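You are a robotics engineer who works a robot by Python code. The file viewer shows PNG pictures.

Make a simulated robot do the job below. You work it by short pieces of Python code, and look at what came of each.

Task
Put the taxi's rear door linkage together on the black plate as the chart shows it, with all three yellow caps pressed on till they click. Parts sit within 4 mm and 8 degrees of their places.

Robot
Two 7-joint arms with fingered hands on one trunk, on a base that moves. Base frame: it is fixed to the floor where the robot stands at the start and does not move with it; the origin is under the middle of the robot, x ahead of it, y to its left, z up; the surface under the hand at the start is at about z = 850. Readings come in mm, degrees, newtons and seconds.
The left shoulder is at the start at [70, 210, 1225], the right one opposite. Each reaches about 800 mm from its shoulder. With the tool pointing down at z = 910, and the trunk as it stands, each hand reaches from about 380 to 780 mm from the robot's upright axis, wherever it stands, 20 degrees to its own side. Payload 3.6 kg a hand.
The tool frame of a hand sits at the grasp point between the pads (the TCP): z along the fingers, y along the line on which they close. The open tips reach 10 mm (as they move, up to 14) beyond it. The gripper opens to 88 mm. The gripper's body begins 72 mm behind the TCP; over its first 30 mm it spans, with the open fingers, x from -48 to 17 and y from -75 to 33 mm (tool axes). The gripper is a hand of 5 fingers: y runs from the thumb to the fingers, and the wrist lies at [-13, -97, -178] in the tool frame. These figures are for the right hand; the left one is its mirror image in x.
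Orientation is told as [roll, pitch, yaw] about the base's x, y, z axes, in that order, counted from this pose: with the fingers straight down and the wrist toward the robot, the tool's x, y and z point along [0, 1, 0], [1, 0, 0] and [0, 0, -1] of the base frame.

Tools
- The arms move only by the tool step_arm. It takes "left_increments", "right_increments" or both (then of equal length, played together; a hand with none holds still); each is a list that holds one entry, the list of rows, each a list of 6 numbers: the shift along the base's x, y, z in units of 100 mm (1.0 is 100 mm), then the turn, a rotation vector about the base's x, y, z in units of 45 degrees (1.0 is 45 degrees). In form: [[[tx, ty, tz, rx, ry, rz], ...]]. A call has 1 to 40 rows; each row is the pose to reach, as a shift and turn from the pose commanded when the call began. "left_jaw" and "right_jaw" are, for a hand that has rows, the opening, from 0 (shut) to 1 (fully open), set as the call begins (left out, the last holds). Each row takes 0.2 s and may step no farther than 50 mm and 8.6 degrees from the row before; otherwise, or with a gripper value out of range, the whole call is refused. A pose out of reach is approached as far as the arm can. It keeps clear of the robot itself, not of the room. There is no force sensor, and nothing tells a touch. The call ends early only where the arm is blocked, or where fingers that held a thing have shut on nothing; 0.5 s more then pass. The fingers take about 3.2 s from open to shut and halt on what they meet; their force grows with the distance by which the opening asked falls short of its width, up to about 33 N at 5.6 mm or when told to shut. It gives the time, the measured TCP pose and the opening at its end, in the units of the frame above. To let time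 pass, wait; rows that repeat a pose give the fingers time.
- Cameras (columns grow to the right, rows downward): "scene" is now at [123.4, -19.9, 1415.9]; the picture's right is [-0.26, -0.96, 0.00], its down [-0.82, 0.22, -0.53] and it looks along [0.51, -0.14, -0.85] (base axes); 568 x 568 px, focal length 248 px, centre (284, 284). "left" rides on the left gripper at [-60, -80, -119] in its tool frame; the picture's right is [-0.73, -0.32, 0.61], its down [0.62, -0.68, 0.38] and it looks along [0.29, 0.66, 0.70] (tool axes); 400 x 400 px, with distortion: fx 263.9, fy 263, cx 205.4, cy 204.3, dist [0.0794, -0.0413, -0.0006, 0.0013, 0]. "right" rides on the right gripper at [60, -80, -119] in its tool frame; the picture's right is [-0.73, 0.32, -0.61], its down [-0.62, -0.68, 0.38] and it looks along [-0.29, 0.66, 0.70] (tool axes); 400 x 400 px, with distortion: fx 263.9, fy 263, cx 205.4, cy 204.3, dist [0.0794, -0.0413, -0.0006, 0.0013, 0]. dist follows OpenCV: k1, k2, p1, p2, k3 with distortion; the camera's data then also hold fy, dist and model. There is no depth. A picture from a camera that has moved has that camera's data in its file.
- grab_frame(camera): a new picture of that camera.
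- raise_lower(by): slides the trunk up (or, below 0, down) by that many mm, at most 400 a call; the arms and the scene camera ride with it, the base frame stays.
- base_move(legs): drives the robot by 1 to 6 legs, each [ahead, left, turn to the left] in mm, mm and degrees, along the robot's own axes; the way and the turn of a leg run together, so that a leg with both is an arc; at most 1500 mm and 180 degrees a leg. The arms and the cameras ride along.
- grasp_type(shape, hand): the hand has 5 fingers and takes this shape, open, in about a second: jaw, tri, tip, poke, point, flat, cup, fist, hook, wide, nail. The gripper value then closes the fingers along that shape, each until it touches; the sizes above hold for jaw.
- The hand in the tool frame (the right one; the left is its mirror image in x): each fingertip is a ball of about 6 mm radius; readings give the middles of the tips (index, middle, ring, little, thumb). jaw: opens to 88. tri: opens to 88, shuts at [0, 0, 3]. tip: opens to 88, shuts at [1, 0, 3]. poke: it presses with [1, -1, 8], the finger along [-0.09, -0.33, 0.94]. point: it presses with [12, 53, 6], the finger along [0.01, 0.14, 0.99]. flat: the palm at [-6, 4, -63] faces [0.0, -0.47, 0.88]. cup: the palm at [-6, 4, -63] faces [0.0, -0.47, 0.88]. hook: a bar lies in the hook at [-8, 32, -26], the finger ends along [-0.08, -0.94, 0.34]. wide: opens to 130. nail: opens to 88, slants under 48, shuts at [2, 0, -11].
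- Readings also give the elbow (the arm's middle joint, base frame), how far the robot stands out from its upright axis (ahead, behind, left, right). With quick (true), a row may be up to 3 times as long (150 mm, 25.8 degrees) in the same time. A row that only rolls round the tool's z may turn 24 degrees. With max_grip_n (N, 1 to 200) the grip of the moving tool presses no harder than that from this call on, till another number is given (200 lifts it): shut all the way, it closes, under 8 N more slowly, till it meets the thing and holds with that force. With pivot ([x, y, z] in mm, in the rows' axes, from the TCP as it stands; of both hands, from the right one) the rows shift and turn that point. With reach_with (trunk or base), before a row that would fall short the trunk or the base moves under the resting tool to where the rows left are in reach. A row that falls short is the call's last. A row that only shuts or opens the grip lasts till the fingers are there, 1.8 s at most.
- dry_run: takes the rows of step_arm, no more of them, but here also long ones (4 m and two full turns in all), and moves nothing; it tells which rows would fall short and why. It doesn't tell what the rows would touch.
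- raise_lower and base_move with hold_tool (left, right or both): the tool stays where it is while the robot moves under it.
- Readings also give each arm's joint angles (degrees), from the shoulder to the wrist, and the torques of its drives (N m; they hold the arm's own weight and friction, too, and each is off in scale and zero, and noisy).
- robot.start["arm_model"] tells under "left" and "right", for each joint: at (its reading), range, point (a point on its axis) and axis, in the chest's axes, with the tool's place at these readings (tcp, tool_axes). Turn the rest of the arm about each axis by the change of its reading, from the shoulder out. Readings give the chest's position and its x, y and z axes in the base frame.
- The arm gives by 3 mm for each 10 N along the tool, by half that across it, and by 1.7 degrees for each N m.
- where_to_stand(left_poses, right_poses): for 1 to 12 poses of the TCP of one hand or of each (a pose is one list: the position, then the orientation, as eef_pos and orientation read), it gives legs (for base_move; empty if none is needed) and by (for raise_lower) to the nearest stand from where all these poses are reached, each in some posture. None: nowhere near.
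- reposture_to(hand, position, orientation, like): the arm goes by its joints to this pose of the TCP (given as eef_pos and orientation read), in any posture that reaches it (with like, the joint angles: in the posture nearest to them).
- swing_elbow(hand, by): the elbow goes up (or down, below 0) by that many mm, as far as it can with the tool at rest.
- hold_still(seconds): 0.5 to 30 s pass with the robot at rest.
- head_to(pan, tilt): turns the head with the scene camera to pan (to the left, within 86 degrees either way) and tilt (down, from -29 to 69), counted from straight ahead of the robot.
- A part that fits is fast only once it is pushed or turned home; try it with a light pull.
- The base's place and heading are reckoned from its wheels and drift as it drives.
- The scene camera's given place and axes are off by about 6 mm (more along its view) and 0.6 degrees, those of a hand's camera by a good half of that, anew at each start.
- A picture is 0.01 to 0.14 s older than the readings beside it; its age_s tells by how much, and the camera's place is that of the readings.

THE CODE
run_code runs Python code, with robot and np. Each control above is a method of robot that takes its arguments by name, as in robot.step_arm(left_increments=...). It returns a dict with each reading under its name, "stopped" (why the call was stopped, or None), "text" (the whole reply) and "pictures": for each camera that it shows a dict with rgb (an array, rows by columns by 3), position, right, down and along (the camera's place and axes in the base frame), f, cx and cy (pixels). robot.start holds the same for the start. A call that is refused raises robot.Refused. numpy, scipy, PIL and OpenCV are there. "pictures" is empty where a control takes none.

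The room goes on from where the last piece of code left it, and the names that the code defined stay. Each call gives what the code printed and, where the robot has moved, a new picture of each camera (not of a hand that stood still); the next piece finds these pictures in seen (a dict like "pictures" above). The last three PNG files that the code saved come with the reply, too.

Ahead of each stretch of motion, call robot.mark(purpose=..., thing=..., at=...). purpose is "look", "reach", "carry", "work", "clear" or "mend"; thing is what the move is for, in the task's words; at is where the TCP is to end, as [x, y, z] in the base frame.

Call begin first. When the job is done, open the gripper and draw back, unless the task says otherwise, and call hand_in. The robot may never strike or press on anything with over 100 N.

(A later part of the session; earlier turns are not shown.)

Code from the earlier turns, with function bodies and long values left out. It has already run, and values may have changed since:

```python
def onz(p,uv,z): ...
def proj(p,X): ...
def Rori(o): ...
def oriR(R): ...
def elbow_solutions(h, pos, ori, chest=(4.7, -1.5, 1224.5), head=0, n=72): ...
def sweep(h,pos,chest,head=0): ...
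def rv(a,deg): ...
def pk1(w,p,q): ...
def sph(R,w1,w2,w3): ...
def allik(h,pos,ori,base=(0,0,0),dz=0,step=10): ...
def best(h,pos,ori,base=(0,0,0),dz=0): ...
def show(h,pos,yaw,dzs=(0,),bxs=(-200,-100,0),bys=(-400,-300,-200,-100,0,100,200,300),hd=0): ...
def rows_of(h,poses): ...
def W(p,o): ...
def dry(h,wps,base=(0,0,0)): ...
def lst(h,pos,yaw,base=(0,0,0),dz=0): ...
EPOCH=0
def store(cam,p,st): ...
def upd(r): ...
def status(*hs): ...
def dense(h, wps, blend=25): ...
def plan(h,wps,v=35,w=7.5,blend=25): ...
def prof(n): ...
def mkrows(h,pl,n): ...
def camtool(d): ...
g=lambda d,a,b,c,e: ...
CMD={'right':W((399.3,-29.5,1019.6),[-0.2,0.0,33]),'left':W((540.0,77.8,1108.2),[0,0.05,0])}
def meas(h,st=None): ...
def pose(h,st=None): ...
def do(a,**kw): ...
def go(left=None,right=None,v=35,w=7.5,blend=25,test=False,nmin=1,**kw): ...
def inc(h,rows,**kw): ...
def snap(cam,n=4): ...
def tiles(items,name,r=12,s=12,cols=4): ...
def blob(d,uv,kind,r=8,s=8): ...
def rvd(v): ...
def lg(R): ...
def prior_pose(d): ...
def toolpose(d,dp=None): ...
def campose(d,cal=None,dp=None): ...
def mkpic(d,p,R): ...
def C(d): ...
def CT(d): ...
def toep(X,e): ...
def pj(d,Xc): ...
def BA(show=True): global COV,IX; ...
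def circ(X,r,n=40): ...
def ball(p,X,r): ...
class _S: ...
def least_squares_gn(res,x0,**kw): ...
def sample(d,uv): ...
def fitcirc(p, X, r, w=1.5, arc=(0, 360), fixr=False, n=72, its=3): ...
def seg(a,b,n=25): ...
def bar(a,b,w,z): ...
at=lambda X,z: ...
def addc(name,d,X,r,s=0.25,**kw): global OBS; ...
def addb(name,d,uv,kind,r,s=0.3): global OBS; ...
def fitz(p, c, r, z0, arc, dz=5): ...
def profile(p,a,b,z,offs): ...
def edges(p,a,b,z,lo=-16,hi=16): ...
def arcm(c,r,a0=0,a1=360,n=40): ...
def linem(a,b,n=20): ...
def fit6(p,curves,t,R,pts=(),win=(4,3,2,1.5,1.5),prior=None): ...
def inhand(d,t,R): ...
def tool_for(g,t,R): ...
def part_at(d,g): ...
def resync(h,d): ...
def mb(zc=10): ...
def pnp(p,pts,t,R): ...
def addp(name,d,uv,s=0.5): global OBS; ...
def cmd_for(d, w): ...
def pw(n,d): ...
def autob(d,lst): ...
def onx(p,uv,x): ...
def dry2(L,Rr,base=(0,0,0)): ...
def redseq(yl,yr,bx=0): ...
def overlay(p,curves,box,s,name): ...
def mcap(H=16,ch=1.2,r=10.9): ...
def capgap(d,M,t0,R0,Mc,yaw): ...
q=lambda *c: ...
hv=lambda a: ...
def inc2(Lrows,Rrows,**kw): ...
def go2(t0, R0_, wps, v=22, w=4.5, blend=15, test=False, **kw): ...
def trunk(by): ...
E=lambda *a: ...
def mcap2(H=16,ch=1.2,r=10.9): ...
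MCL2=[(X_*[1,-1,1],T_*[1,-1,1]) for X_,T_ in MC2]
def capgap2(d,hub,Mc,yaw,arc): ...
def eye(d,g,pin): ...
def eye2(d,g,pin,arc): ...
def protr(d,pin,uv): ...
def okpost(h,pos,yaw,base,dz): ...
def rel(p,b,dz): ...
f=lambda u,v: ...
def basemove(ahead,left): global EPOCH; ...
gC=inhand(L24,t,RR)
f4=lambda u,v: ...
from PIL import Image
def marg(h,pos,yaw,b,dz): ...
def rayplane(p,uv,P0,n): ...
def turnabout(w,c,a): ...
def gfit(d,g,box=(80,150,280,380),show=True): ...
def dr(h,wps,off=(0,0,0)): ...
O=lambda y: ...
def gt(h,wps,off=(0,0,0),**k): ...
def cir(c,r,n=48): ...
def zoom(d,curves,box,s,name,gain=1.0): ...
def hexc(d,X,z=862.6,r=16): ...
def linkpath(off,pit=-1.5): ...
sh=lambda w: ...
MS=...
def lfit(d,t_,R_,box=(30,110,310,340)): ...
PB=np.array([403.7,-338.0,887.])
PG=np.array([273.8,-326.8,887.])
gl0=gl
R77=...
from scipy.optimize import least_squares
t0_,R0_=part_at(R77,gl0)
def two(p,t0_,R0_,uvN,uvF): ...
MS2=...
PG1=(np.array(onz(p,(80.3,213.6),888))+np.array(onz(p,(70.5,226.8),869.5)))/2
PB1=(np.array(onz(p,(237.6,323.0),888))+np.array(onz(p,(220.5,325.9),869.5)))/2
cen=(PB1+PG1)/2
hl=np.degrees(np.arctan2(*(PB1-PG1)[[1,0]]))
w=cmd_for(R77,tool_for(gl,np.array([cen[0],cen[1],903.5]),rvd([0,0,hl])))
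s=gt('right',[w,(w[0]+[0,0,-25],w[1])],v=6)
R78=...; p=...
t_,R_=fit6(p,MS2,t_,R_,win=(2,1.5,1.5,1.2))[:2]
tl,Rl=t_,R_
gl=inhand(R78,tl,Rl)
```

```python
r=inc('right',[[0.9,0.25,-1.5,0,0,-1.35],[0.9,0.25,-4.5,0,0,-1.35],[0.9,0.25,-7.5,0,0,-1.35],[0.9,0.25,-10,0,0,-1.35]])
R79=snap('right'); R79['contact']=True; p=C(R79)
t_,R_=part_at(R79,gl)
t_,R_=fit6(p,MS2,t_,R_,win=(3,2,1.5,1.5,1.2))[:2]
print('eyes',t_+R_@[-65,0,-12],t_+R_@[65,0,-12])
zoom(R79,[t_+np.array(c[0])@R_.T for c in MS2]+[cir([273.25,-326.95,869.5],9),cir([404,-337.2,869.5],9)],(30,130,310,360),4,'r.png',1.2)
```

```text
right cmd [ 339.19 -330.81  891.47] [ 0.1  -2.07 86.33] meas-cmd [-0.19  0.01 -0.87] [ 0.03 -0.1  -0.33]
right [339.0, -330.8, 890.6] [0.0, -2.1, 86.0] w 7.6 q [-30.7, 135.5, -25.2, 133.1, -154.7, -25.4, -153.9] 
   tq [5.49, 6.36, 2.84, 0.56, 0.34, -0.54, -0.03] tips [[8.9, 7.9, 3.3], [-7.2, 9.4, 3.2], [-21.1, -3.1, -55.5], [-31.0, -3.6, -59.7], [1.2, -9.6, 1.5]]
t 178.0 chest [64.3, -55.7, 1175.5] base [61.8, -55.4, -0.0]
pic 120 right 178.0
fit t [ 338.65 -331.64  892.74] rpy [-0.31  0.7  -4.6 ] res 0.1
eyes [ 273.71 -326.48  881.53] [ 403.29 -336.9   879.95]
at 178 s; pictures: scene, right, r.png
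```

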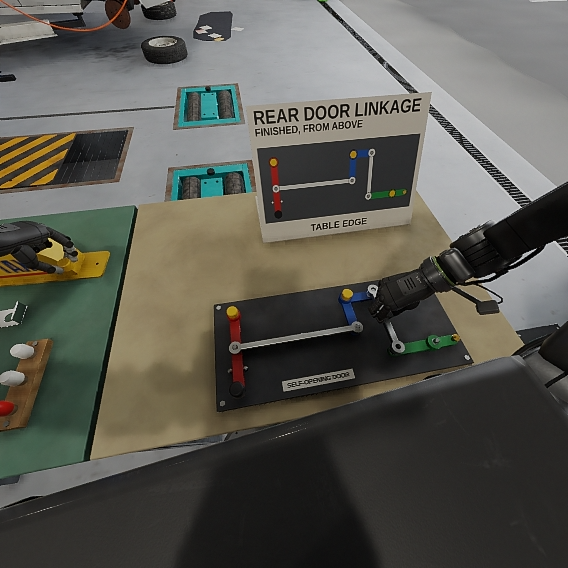

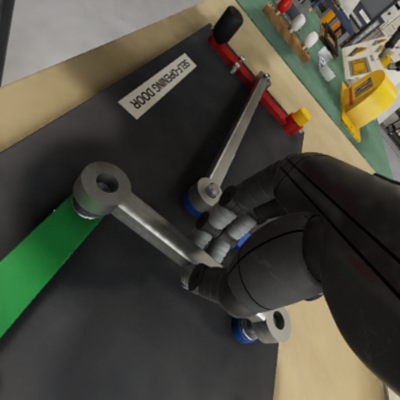

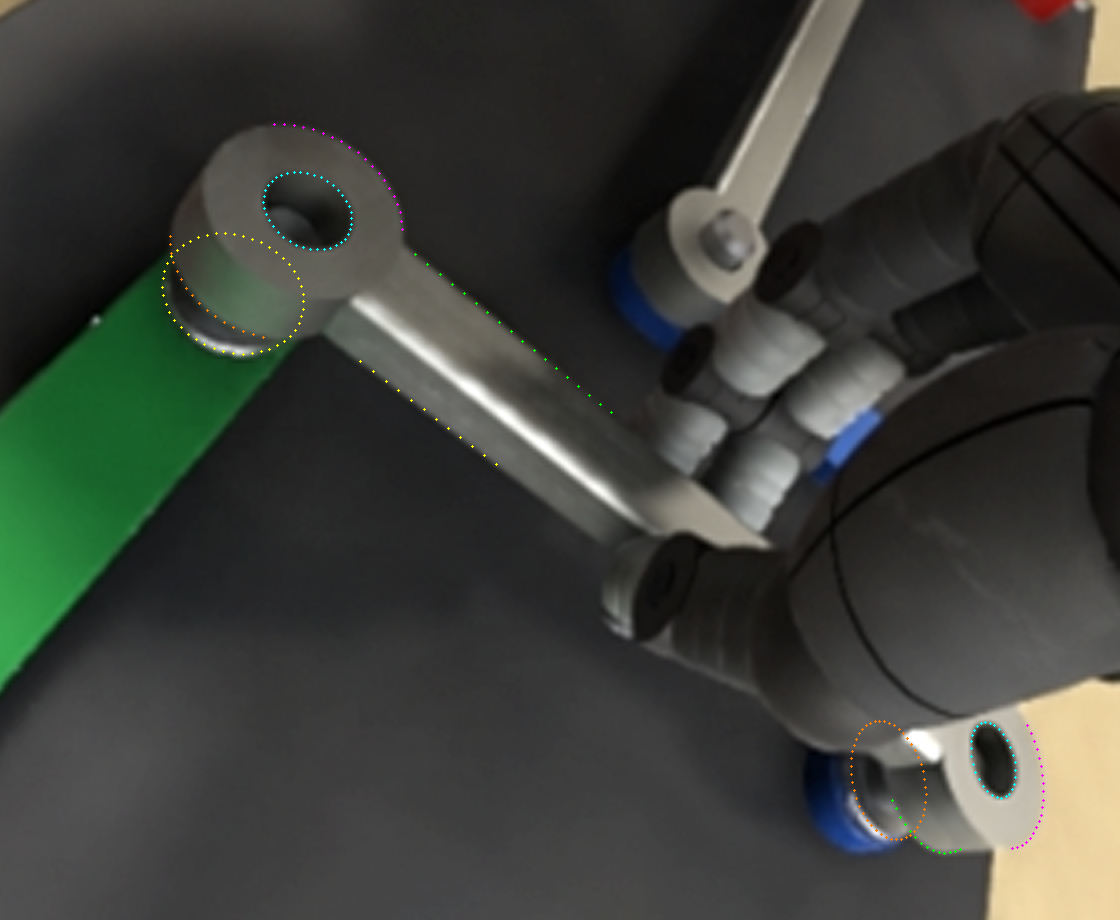

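```python
gl=inhand(R79,t_,R_)
r=inc('right',[[0,0,-4,0,-0.2,0],[0,0,-8,0,-0.4,0],[0,0,-11,0,-0.5,0],[0,0,-13,0,-0.5,0]])
R80=snap('right'); R80['contact']=True; p=C(R80)
t_,R_=part_at(R80,gl)
t_,R_=fit6(p,MS2[1:5]+MS2[6:]+[MS[2]],t_,R_,win=(3,2,1.5,1.5,1.2))[:2]
print('eyes',t_+R_@[-65,0,-12],t_+R_@[65,0,-12])
zoom(R80,[t_+np.array(c[0])@R_.T for c in MS2],(30,130,310,360),4,'r.png',1.2)
```

```text
right cmd [ 339.19 -330.81  878.47] [-0.4  -2.1  86.34] meas-cmd [2.11 0.11 0.53] [ 0.49 -0.13 -0.35]
right [341.3, -330.7, 879.0] [-0.5, -2.6, 86.0] w 7.2 q [-33.1, 133.0, -23.9, 132.0, -155.3, -24.0, -155.0] 
   tq [4.84, 6.19, 2.56, -0.13, 0.17, -0.08, -0.12] tips [[8.9, 7.9, 3.3], [-7.2, 9.4, 3.2], [-21.1, -3.1, -55.5], [-31.0, -3.6, -59.7], [0.6, -9.9, 2.1]]
t 179.0 chest [62.8, -54.5, 1175.0] base [61.8, -55.4, -0.0]
pic 121 right 179.0
fit t [ 339.91 -331.55  881.73] rpy [ 0.09  0.11 -4.88] res 0.09
eyes [ 275.12 -326.    869.86] [ 404.65 -337.06  869.6 ]
at 179 s; pictures: scene, right, r.png
```

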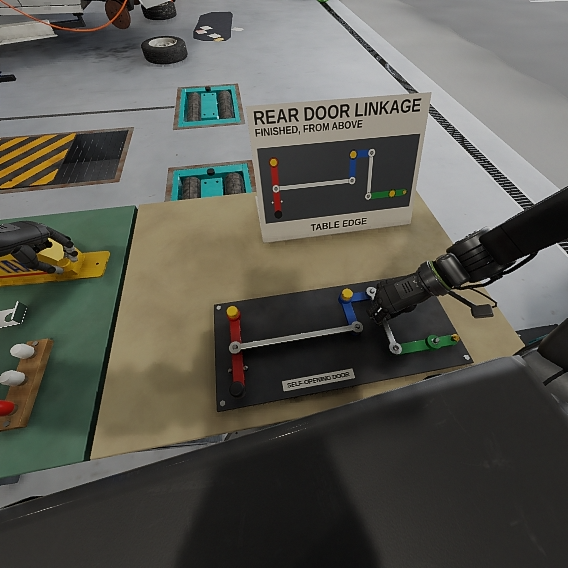

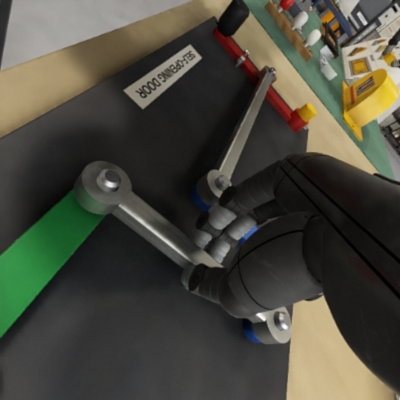

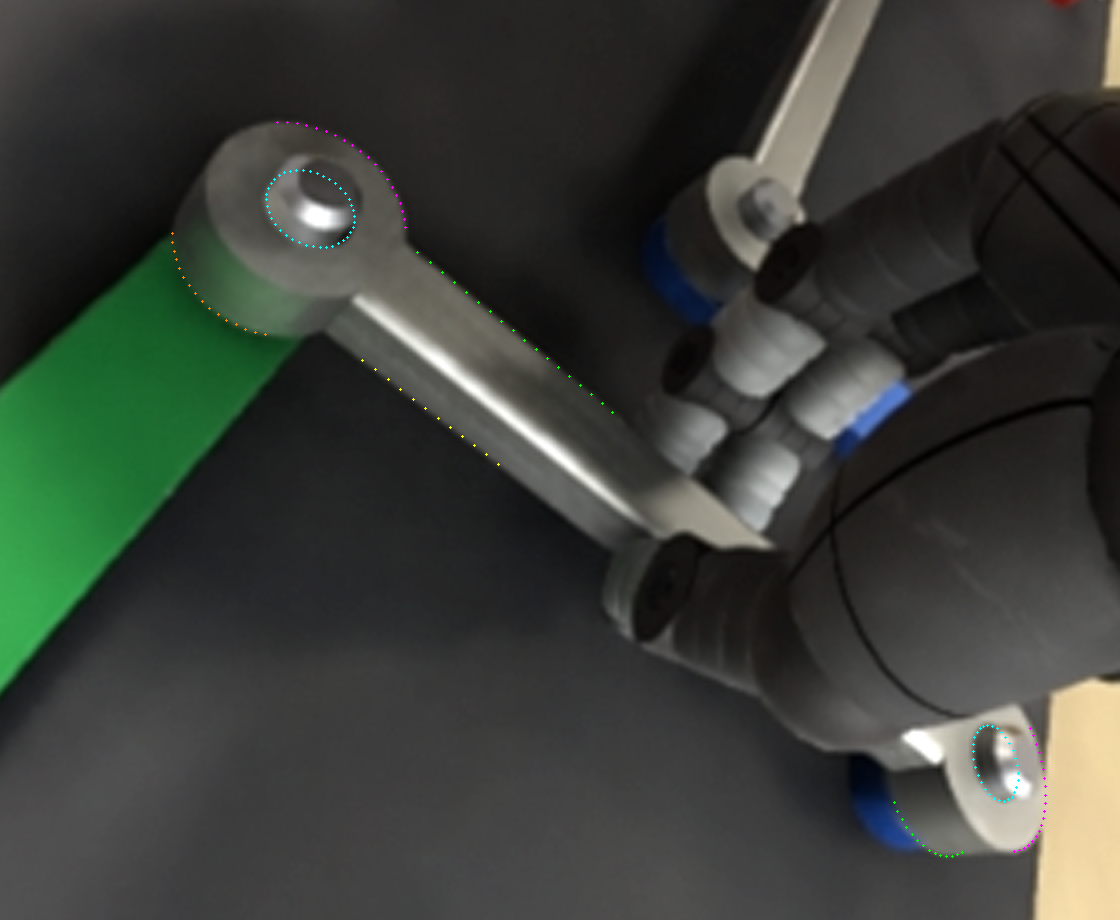

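```python
tgt=[np.array(x,float) for x in [(120,-800,1100),(100,-700,800),(-50,-550,200),(-200,-450,100)]]
hits={}
for k,v in list(globals().items()):
    if isinstance(v,dict) and 'rgb' in v and 'along' in v and k[0] in 'SLR':
        o=[]
        for i,X in enumerate(tgt):
            d=X-np.array(v['position']); z=d@np.array(v['along'])
            if z>50:
                u_=v['cx']+v['f']*(d@np.array(v['right']))/z; v_=v['cy']+v['f']*(d@np.array(v['down']))/z
                n=v['rgb'].shape[0]
                if 0<u_<n and 0<v_<n: o.append((i,int(u_),int(v_)))
        if o: hits[k]=o
print(hits)
```

```text
{'S0': [(1, 555, 363), (2, 419, 446), (3, 406, 495)], 'S1': [(1, 555, 363), (2, 419, 446), (3, 406, 495)], 'S2': [(1, 555, 363), (2, 419, 446), (3, 406, 495)], 'S3': [(1, 555, 363), (2, 419, 446), (3, 406, 495)], 'S4': [(1, 555, 363), (2, 419, 446), (3, 406, 496)], 'S5': [(1, 555, 363), (2, 419, 446), (3, 406, 496)], 'S6': [(1, 555, 362), (2, 419, 446), (3, 406, 496)], 'S7': [(1, 555, 362), (2, 419, 446), (3, 406, 496)], 'L2': [(2, 348, 71)], 'S8': [(1, 556, 363), (2, 419, 446), (3, 406, 496)], 'L3': [(2, 346, 62)], 'S9': [(1, 537, 368), (2, 414, 446), (3, 401, 493)], 'S10': [(1, 537, 368), (2, 414, 446), (3, 401, 493)], 'S11': [(1, 537, 368), (2, 414, 446), (3, 401, 493)], 'S12': [(1, 537, 367), (2, 414, 446), (3, 401, 493)], 'S13': [(1, 537, 367), (2, 414, 446), (3, 401, 493)], 'S14': [(2, 424, 470), (3, 409, 525)], 'S60': [(2, 424, 470), (3, 409, 525)], 'S70': [(1, 552, 396), (2, 414, 468), (3, 400, 519)], 'S71': [(1, 552, 396), (2, 414, 468), (3, 400, 519)], 'S73': [(2, 421, 470), (3, 407, 524)]}
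at 179 s; pictures: none, as the robot has not moved
```

```python
robot.mark(purpose="clear",thing="short link",at=[400.0,-385.0,990.0])
r=inc('right',[[0,0,0.5]],right_jaw=0.25)
print(CMD['left'][0])
for B in [(-50,-280),(-40,-250),(-20,-260)]:
  off=np.array([B[0]-61.8,B[1]+55.4,0])
  for y in (-60,-75,-90):
    print(B,y,gt('left',[W([290,-330,965],[0,-3,y]),W([267,-411,922],[0,-3,y]),W([267,-411,878],[0,-3,y])],off), marg('left',[267,-411,885],y,B,-47))
c0=np.array(CMD['right'][0])
rp=[(c0+[0,0,45],CMD['right'][1]),W([400,-385,990],O(80))]
print(gt('right',rp))
```

```text
right cmd [ 339.19 -330.81  878.97] [-0.4  -2.1  86.34] meas-cmd [ 1.01  0.71 -0.87] [ 0.49 -0.13 -0.35]
right [340.2, -330.1, 878.1] [-0.5, -2.6, 86.0] w 22.4 q [-33.1, 132.8, -23.9, 132.0, -155.3, -23.8, -155.1] 
   tq [5.71, 6.95, 2.54, 0.42, 0.26, -0.45, -0.03] tips [[7.0, 15.4, 2.5], [-6.9, 16.5, 3.6], [-20.8, -5.2, -48.7], [-29.9, -6.8, -53.0], [-0.3, -17.4, 2.1]]
t 180.7 chest [63.2, -54.6, 1174.9] base [61.8, -55.4, -0.0]
[560. 250. 983.]
(-50, -280) -60 NOT MOVED 17 every row is in reach 22
(-50, -280) -75 NOT MOVED 17 every row is in reach 25
(-50, -280) -90 NOT MOVED 17 every row is in reach 29
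(-40, -250) -60 NOT MOVED 18 every row is in reach 23
(-40, -250) -75 NOT MOVED 18 every row is in reach 28
(-40, -250) -90 NOT MOVED 18 every row is in reach 29
(-20, -260) -60 NOT MOVED 18 every row is in reach 20
(-20, -260) -75 NOT MOVED 18 every row is in reach 24
(-20, -260) -90 NOT MOVED 18 every row is in reach 28
NOT MOVED 6 every row is in reach
at 181 s; pictures: scene, right
```

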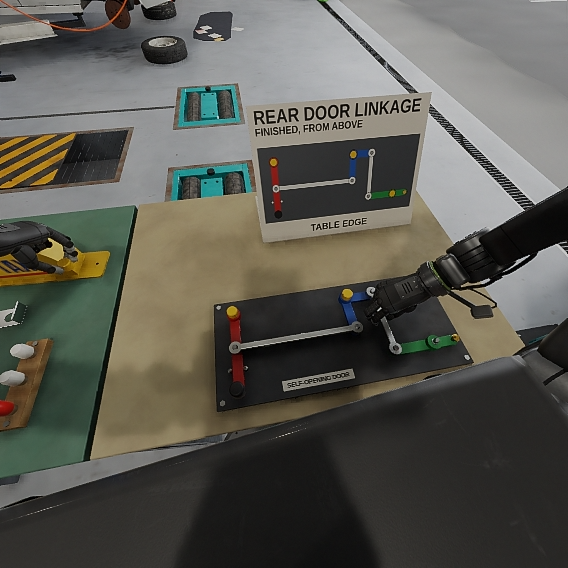

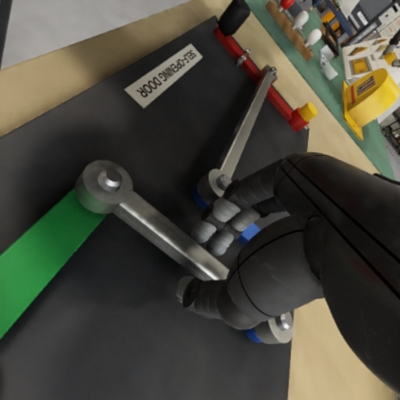

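```python
r=go(right=rp,blend=20)
robot.mark(purpose="carry",thing="third yellow cap",at=[267.3,-411.1,888.0])
r=go(left=[W([392,-135,965],[0,-3,-75])])
L30=snap('left')
robot.mark(purpose="look",thing="room to step to the right",at=[392.0,-135.0,965.0])
r=robot.head_to(pan=-70,tilt=45)
S81=snap('scene')
Image.fromarray(S81['rgb']).resize((1136,1136),Image.LANCZOS).save('s.png')
print(r['text'])
```

```text
rows 6
right cmd [ 400. -385.  990.] [ 0.  -1.5 80. ] meas-cmd [-0.4 -0.2 -0.8] [0.21 0.06 0.  ]
right [399.6, -385.2, 989.2] [0.1, -1.7, 80.0] w 22.5 q [-17.5, 146.8, -30.6, 121.6, -157.5, -47.0, -136.7] 
   tq [6.14, 6.83, 2.2, -2.12, 0.34, -0.44, -0.05] tips [[7.0, 15.4, 2.5], [-7.2, 16.9, 2.6], [-20.7, -6.1, -46.6], [-31.3, -7.2, -52.1], [-0.3, -17.4, 2.1]]
t 182.5 chest [65.1, -54.6, 1175.4] base [61.8, -55.4, -0.0]
rows 14
left cmd [ 392. -135.  965.] [  0.  -3. -75.] meas-cmd [-1.7  1.4  2.8] [0.41 0.01 0.4 ]
left [390.3, -133.6, 967.8] [0.1, -2.6, -74.6] w 17.2 q [100.0, 22.9, -106.7, 130.4, 59.2, -43.1, 47.8] 
   tq [6.94, -0.74, 7.88, -0.17, -0.39, 0.42, -0.07] tips [[-7.7, 13.8, 3.0], [7.4, 12.2, 2.9], [22.1, -3.0, -55.1], [30.7, -4.6, -59.5], [0.3, -13.2, 1.4]]
t 186.9 chest [65.6, -56.3, 1177.8] base [61.8, -55.4, -0.0]
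pic 122 left 186.9
pic 123 scene 186.9
time_s: 188.6
left_eef_pos: [390.7, -133.8, 967.4]
left_orientation: [0.1, -2.6, -74.6]
left_gripper_width: 17.2
left_shape: tri
left_fingertips: [[-6.8, 14.2, 2.4], [6.7, 13.5, 2.8], [22.1, -3.0, -55.1], [30.7, -4.6, -59.5], [-0.2, -14.3, 2.0]]
left_joint angles: [100.0, 22.9, -106.7, 130.3, 59.2, -43.1, 47.7]
left_joint torques: [7.31, -0.61, 8.22, 0.07, -0.33, 0.34, -0.01]
left_elbow: [422.6, 247.4, 1220.0]
right_eef_pos: [399.9, -387.3, 988.7]
right_orientation: [0.0, -1.7, 80.1]
right_gripper_width: 22.5
right_shape: tri
right_fingertips: [[7.0, 15.4, 2.5], [-7.2, 16.9, 2.6], [-20.7, -6.1, -46.6], [-31.3, -7.2, -52.1], [-0.3, -17.4, 2.1]]
right_joint angles: [-17.6, 146.6, -30.6, 121.6, -157.5, -46.8, -136.8]
right_joint torques: [5.93, 7.32, 2.31, -1.85, 0.41, -0.37, -0.04]
right_elbow: [228.9, -445.9, 1408.2]
trunk travel left (down, up): [-712.0, 228.0]
robot x, y, heading: [61.8, -55.4, -0.0]
stands out: [423.0, 267.0, 370.0, 495.0]
chest position: [65.6, -56.4, 1177.8]
chest axes: [[1.0, 0.0006, -0.0023], [-0.0006, 1.0, 0.0011], [0.0023, -0.0011, 1.0]]
head pan, tilt: [-70.0, 45.0]
at 189 s; pictures: scene, right, left, s.png
```

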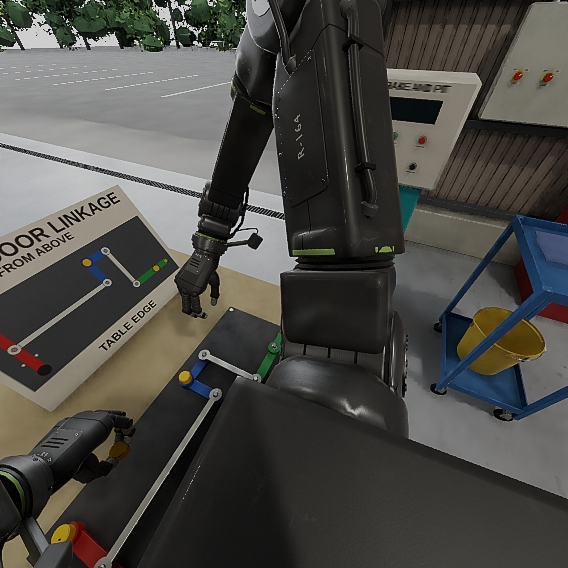

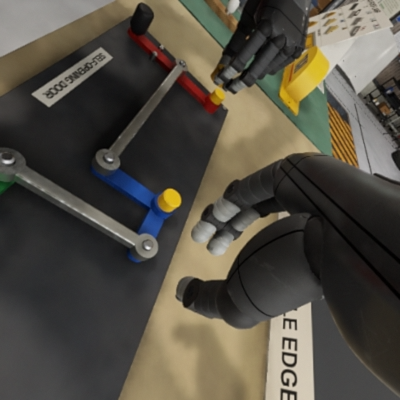

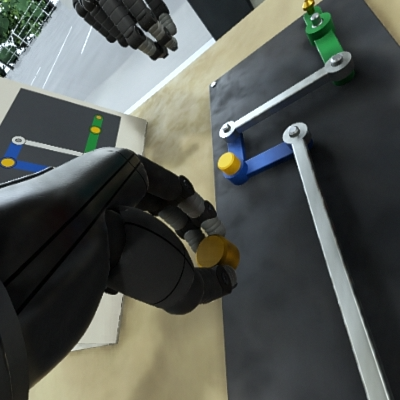

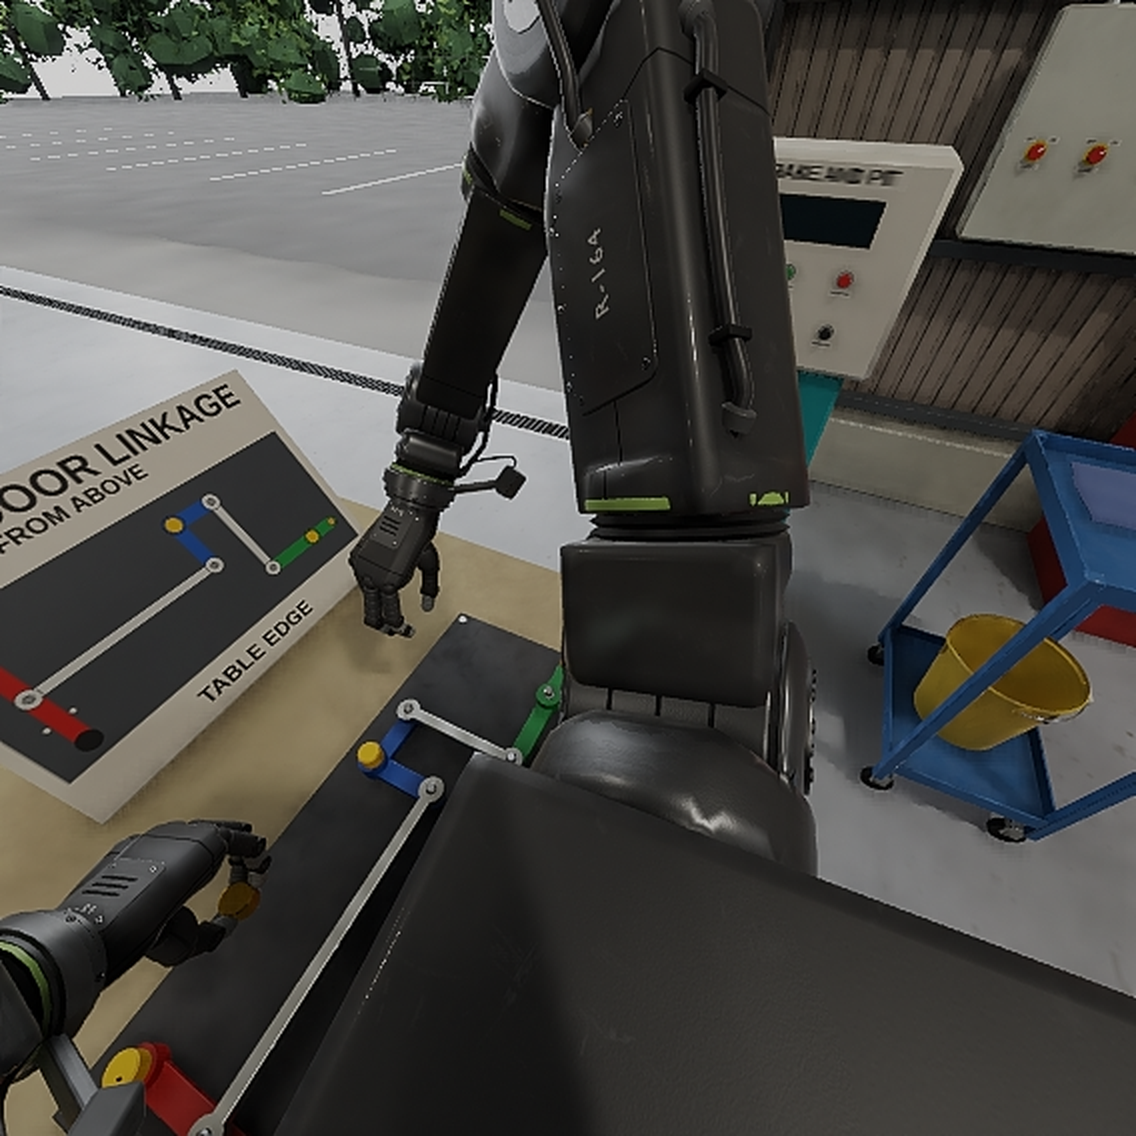

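```python
def rawz(v,uv,z):
    d=np.array(v['along'])+(uv[0]-v['cx'])/v['f']*np.array(v['right'])+(uv[1]-v['cy'])/v['f']*np.array(v['down'])
    P=np.array(v['position']); return P+d*(z-P[2])/d[2]
for uv in [(438,330),(437,393),(503,417)]: print('wheel',rawz(S81,uv,10))
print('trolley top',rawz(S81,(545,293),800),'wall foot',rawz(S81,(420,243),0))
for z in (700,850,1000): print('box bottom',rawz(S81,(432,189),z))
```

```text
wheel [ -491.67 -1372.56    10.  ]
wheel [-458.52 -924.64   10.  ]
wheel [-767.71 -909.61   10.  ]
trolley top [-460.99 -937.33  800.  ] wall foot [ -403.43 -2390.96     0.  ]
box bottom [ -209.96 -1897.94   700.  ]
box bottom [ -132.55 -1513.02   850.  ]
box bottom [  -55.15 -1128.1   1000.  ]
at 189 s; pictures: none, as the robot has not moved
```

```python
robot.head_to(pan=-15.2,tilt=57.9)
robot.mark(purpose="carry",thing="third yellow cap",at=[267.3,-411.1,888.0])
basemove(-102,-195)
L31=snap('left'); S82=snap('scene')
print(EPOCH,pw('gpost',L31))
p=C(L31)
zoom(L31,[cir(pw('gpost',L31),3.5)],(0,0,400,400),2,'l.png')
```

```text
base [ 61.8 -55.4  -0. ] [ -37.  -249.7    0.1] None , tilt: [-15.3, 57.8]
left meas-cmd [-2.24 -0.18  1.4 ]
right meas-cmd [-0.87 -2.69 -0.8 ]
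left [291.1, -328.9, 966.4] [0.2, -2.6, -74.5] w 16.9 q [100.0, 22.9, -106.7, 130.3, 59.2, -43.2, 47.8] 
   tq [7.22, -0.04, 7.87, -0.13, -0.27, 0.41, -0.03] tips [[-7.6, 14.7, 2.9], [6.7, 13.5, 2.8], [22.1, -3.0, -55.1], [30.7, -4.6, -59.5], [-1.6, -12.7, 2.5]]
right [300.9, -581.4, 989.2] [-0.1, -1.8, 80.2] w 22.5 q [-17.6, 146.6, -30.6, 121.6, -157.5, -46.8, -136.8] 
   tq [5.42, 7.81, 2.72, -1.89, 0.5, -0.29, 0.0] tips [[7.0, 15.4, 2.5], [-7.2, 16.9, 2.6], [-20.7, -6.1, -46.6], [-31.3, -7.2, -52.1], [-0.3, -17.4, 2.1]]
t 192.3 chest [-34.9, -253.0, 1176.6] base [-37.0, -249.7, 0.1]
pic 124 left 192.3
pic 125 scene 192.3
2 [ 266.81 -410.94  886.92]
at 192 s; pictures: scene, right, left, l.png
```

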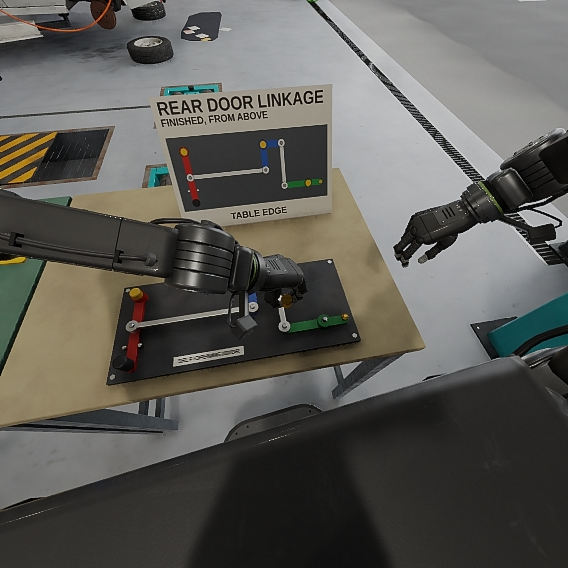

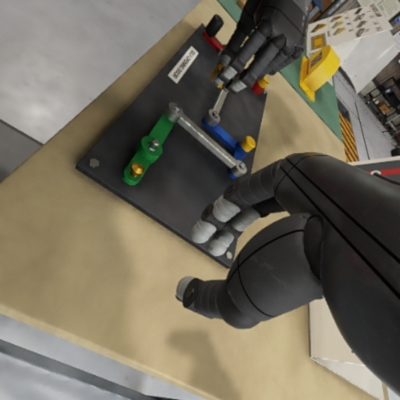

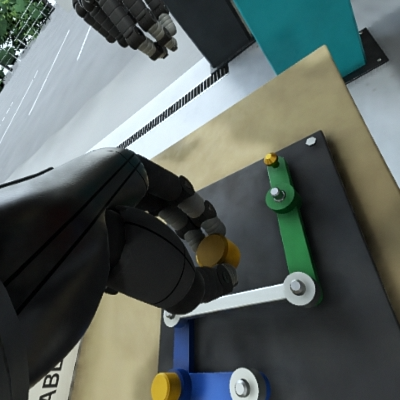

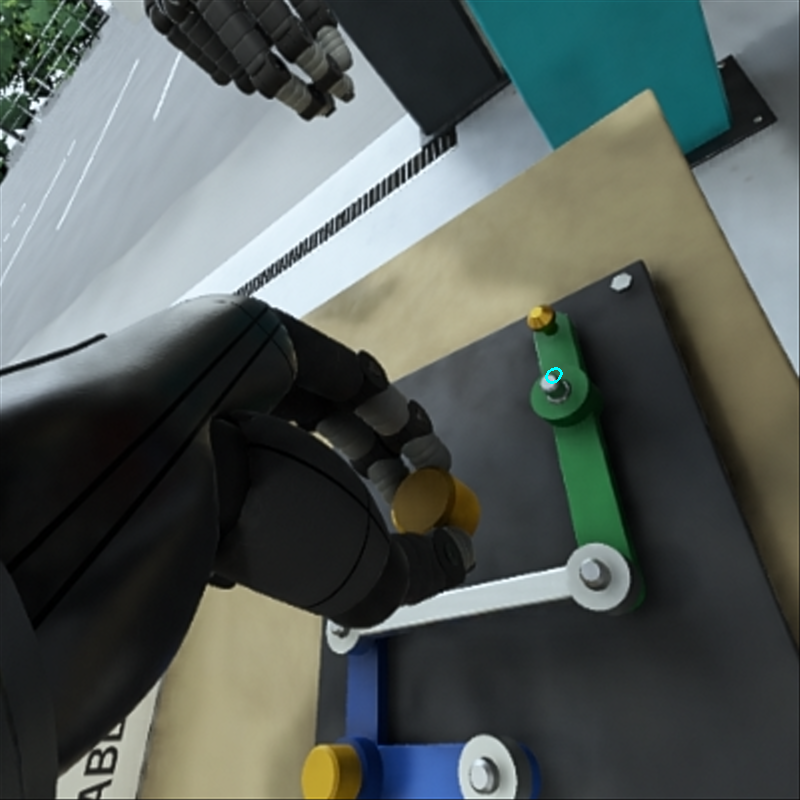

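```python
print(gC)
GP=np.array(onz(p,(275.0,191.0),887)); print(GP)
tc,Rc=part_at(L31,gC)
print(tc,len(MCL2),[ (np.round(np.array(c[0]).mean(0),1),len(c[0])) for c in MCL2])
tc,Rc=fit6(p,MCL2,tc,Rc)[:2]
print(inhand(L31,tc,Rc))
zoom(L31,[tc+np.array(c[0])@Rc.T for c in MCL2],(180,215,260,295),11,'l.png',1.6)
zoom(L31,[cir(GP,3.4),cir(GP-[0,0,9.3],14),cir(GP-[0,0,9.3],6.2)],(255,170,305,220),16,'l2.png',1.2)
```

```text
(array([-0.96, -0.25, 11.54]), array([[ 0.  ,  1.  , -0.  ],
       [ 1.  , -0.  ,  0.05],
       [ 0.05, -0.  , -1.  ]]))
[ 269.25 -408.11  887.  ]
[ 291.11 -329.29  953.93] 4 [(array([-2.5, -8.8,  0. ]), 35), (array([-0.4, -8.7, 14.8]), 25), (array([ 4. ,  6.8, 16. ]), 35), (array([ 6.7, -8.6,  6. ]), 10)]
fit t [ 293.6  -331.21  952.04] rpy [  5.95   0.81 -89.46] res 0.15
(array([ 0.92,  2.16, 13.56]), array([[-0.26,  0.96, -0.1 ],
       [ 0.96,  0.26,  0.03],
       [ 0.06, -0.09, -0.99]]))
at 192 s; pictures: l.png, l2.png
```

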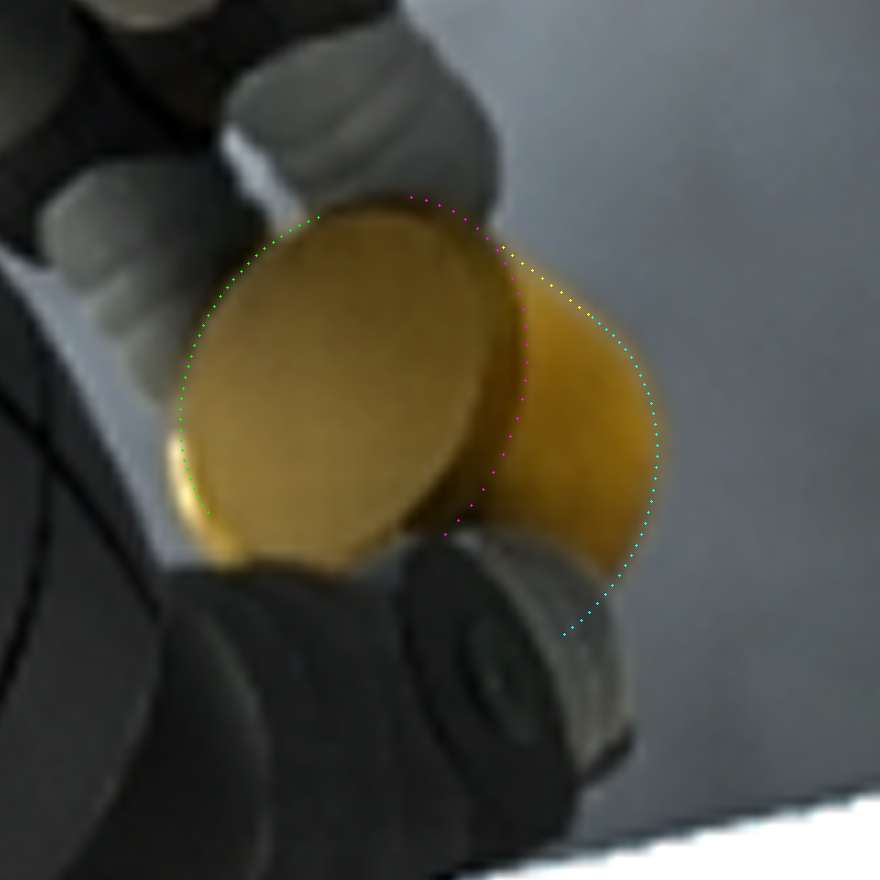

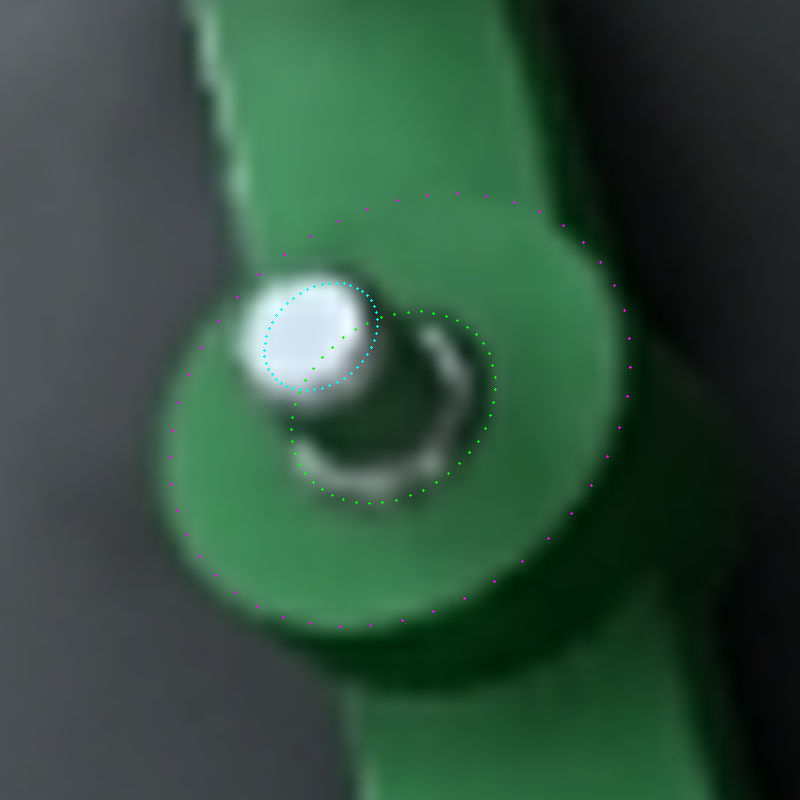

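```python
ims=[]
for k in ['L24','L25','L27','L30','L31']:
    d=globals().get(k)
    if d is None: continue
    tt,RR_=part_at(d,gC)
    print(k,end=' ')
    t_,R_=fit6(C(d),MCL2,tt,RR_)[:2]; g=inhand(d,t_,R_); print('    ',g[0],g[1][:,2])
    im=zoom(d,[tt+np.array(c[0])@RR_.T for c in MCL2],(185,220,255,290),7,None,1.3)
    ims.append(np.array(im))
while len(ims)<6: ims.append(np.zeros_like(ims[0]))
Image.fromarray(np.vstack([np.hstack(ims[:3]),np.hstack(ims[3:6])])).save('l.png')
```

```text
L24 fit t [804.39 144.51 847.46] rpy [-1.96  6.74 25.68] res 0.14
     [-0.24  0.9  13.92] [ 0.1   0.13 -0.99]
L25 fit t [559.17 251.53 949.2 ] rpy [ -1.82   6.86 -40.03] res 0.11
     [-0.21 -0.64 11.44] [ 0.02  0.17 -0.99]
L27 fit t [558.81 251.08 949.86] rpy [ -3.3   -0.87 -32.49] res 0.12
     [-0.43 -0.86 10.96] [ 0.06  0.03 -1.  ]
L30 fit t [ 392.93 -136.02  952.32] rpy [  1.9    7.14 -87.79] res 0.16
     [ 1.2   1.63 13.91] [-0.06  0.16 -0.99]
L31 fit t [ 293.6  -331.21  952.04] rpy [  5.95   0.81 -89.46] res 0.15
     [ 0.92  2.16 13.56] [-0.1   0.03 -0.99]
at 192 s; pictures: l.png
```

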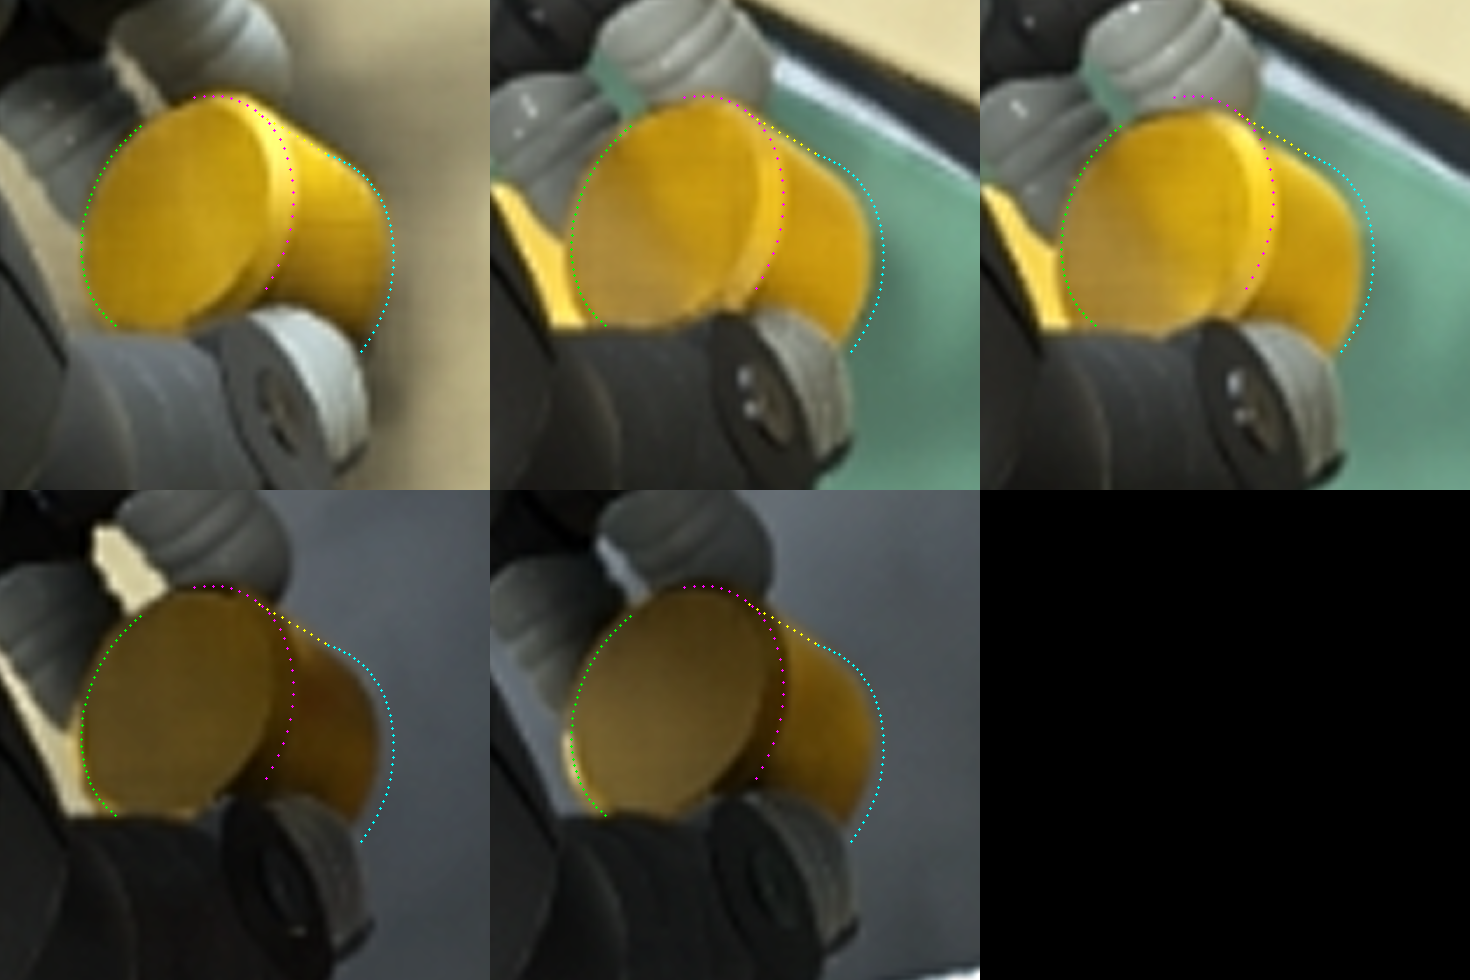

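```python
gK=(np.array([-0.1,0.8,11.6]),gC[1])
GP=np.array([269.5,-407.9,887.])
w=cmd_for(L31,tool_for(gK,GP+[0,0,21],rvd([0,0,-75])))
print(w[0],gt('left',[w,(w[0]+[0,0,-40],w[1])]))
r=go(left=[(w[0]+[2,8,14],w[1]),w],v=22,blend=8)
L32=snap('left'); p=C(L32); R82=snap('right')
tt,RR_=part_at(L32,gK); print(tt)
zoom(L32,[tt+np.array(c[0])@RR_.T for c in MCL2]+[cir(GP,3.4),cir(GP-[0,0,9.3],14),cir(GP-[0,0,9.3],6.2)],(185,215,295,315),9,'l.png',1.3)
```

```text
[ 270.64 -406.46  919.07] NOT MOVED 6 every row is in reach
rows 6
left cmd [ 270.64 -406.46  919.07] [ -0.18  -3.36 -75.31] meas-cmd [-2.94  1.86  0.93] [0.56 0.07 0.51]
left [267.7, -404.6, 920.0] [-0.1, -2.8, -74.8] w 17.9 q [90.0, 6.8, -106.2, 120.1, 48.7, -48.2, 55.6] 
   tq [6.99, -0.96, 8.48, 0.39, -0.44, 0.26, 0.02] tips [[-6.9, 14.0, 3.2], [6.7, 13.5, 2.8], [22.1, -3.0, -55.1], [30.7, -4.6, -59.5], [-0.6, -13.3, 1.5]]
t 194.0 chest [-35.3, -251.1, 1179.0] base [-37.0, -249.6, 0.1]
pic 126 left 194.0
pic 127 right 194.0
[ 269.21 -407.09  908.12]
at 194 s; pictures: scene, left, l.png
```

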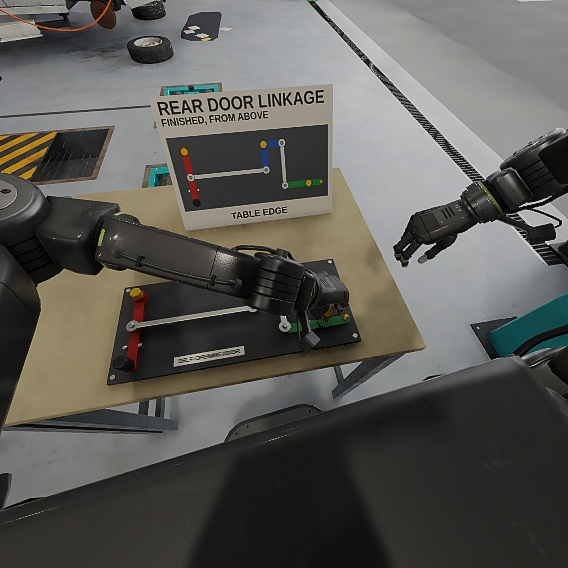

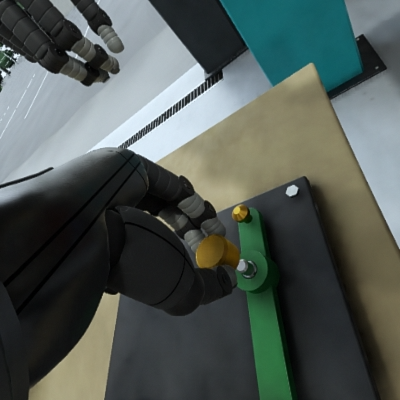

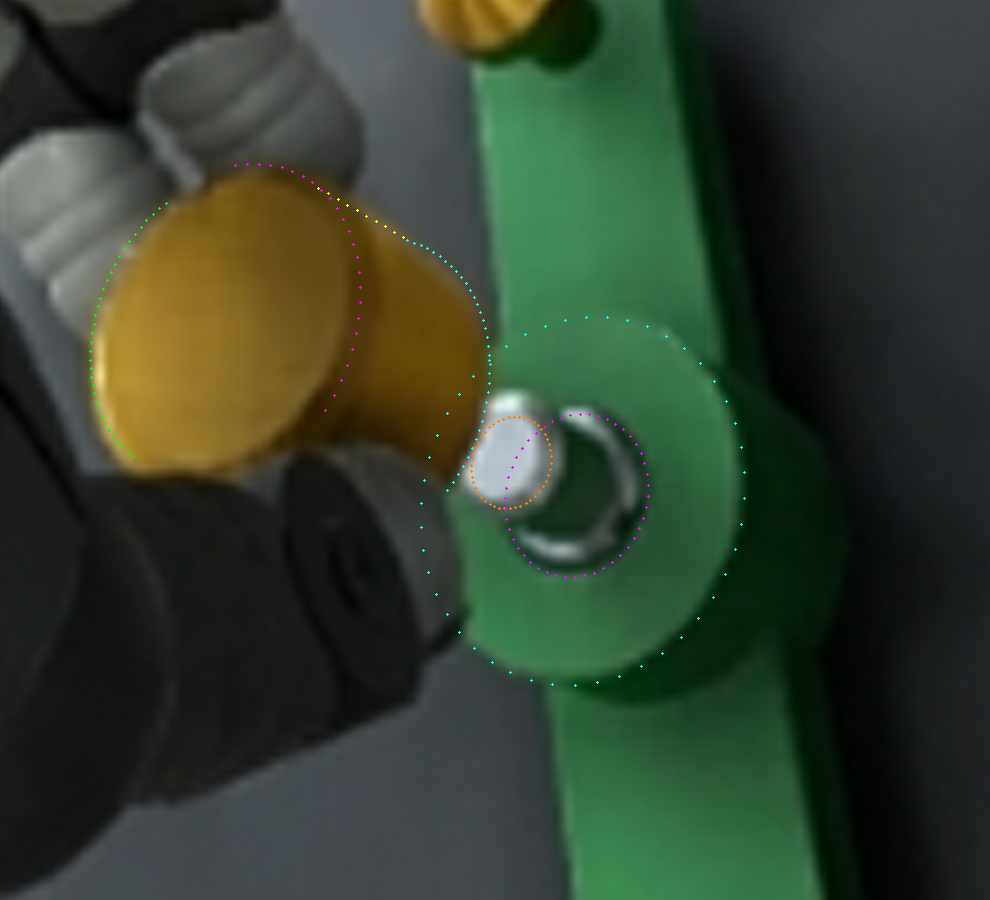

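```python
GP2=np.array(onz(p,proj(p,GP)[0]+[-0.6,-0.7],887)); cp=np.array(onz(p,proj(p,tt)[0]+[0.2,0.5],tt[2]))
print(GP2,cp,GP2-cp)
pr=C(R82); u_=proj(pr,GP2)[0]; print(u_)
x0,y0=int(u_[0])-25,int(u_[1])-45
zoom(R82,[cir(GP2,3.4),cir(GP2-[0,0,9.3],14),cir(cp,11),cir(cp+[0,0,15],11)],(x0,y0,x0+70,y0+70),13,'r.png',1.3)
```

```text
[ 269.84 -408.51  887.  ] [ 269.12 -406.73  908.12] [  0.72  -1.78 -21.12]
[154.99 142.38]
at 194 s; pictures: r.png
```

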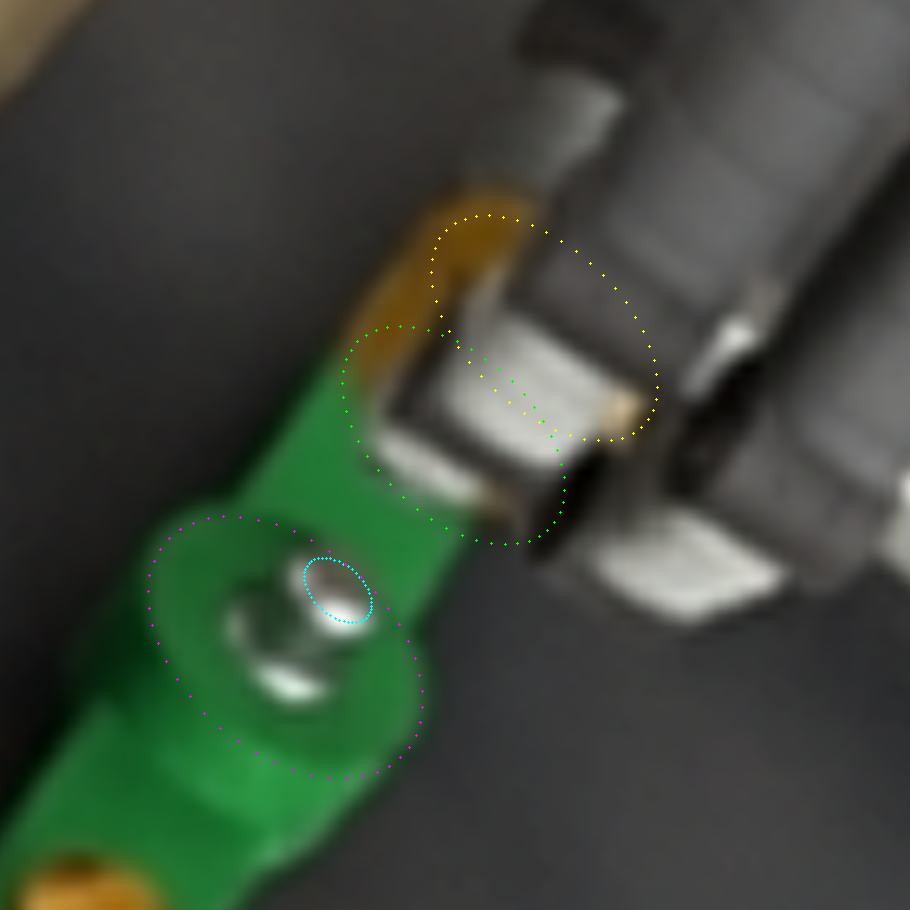

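```python
r=inc('left',[[0.7,-1.2,-6],[1.0,-1.7,-13],[1.0,-1.7,-18]])
L33=snap('left'); p=C(L33); R83=snap('right')
tt,RR_=part_at(L33,gK); print(tt)
zoom(L33,[tt+np.array(c[0])@RR_.T for c in MCL2]+[cir(GP2-[0,0,9.3],14),cir(GP2-[0,0,9.3],6.2)],(185,215,285,305),10,'l.png',1.5)
zoom(R83,[cir(GP2,3.4),cir(GP2-[0,0,9.3],14),cir(tt,11),cir(tt+[0,0,15],11)],(x0,y0,x0+70,y0+70),13,'r.png',1.3)
```

```text
left cmd [ 271.64 -408.16  901.07] [ -0.18  -3.36 -75.31] meas-cmd [-1.94  1.56  2.53] [0.54 0.16 0.51]
left [269.7, -406.6, 903.6] [-0.2, -2.8, -74.8] w 16.2 q [88.5, 6.0, -108.4, 118.5, 45.8, -46.7, 56.5] 
   tq [7.03, -0.47, 8.51, 0.49, -0.45, 0.38, -0.05] tips [[-6.9, 14.0, 3.2], [6.7, 13.5, 2.8], [22.1, -3.0, -55.1], [30.7, -4.6, -59.5], [-1.2, -14.0, 2.4]]
t 195.2 chest [-35.4, -251.1, 1178.6] base [-37.0, -249.6, 0.1]
pic 128 left 195.2
pic 129 right 195.2
[ 271.11 -408.54  890.5 ]
at 195 s; pictures: scene, left, l.png, r.png
```

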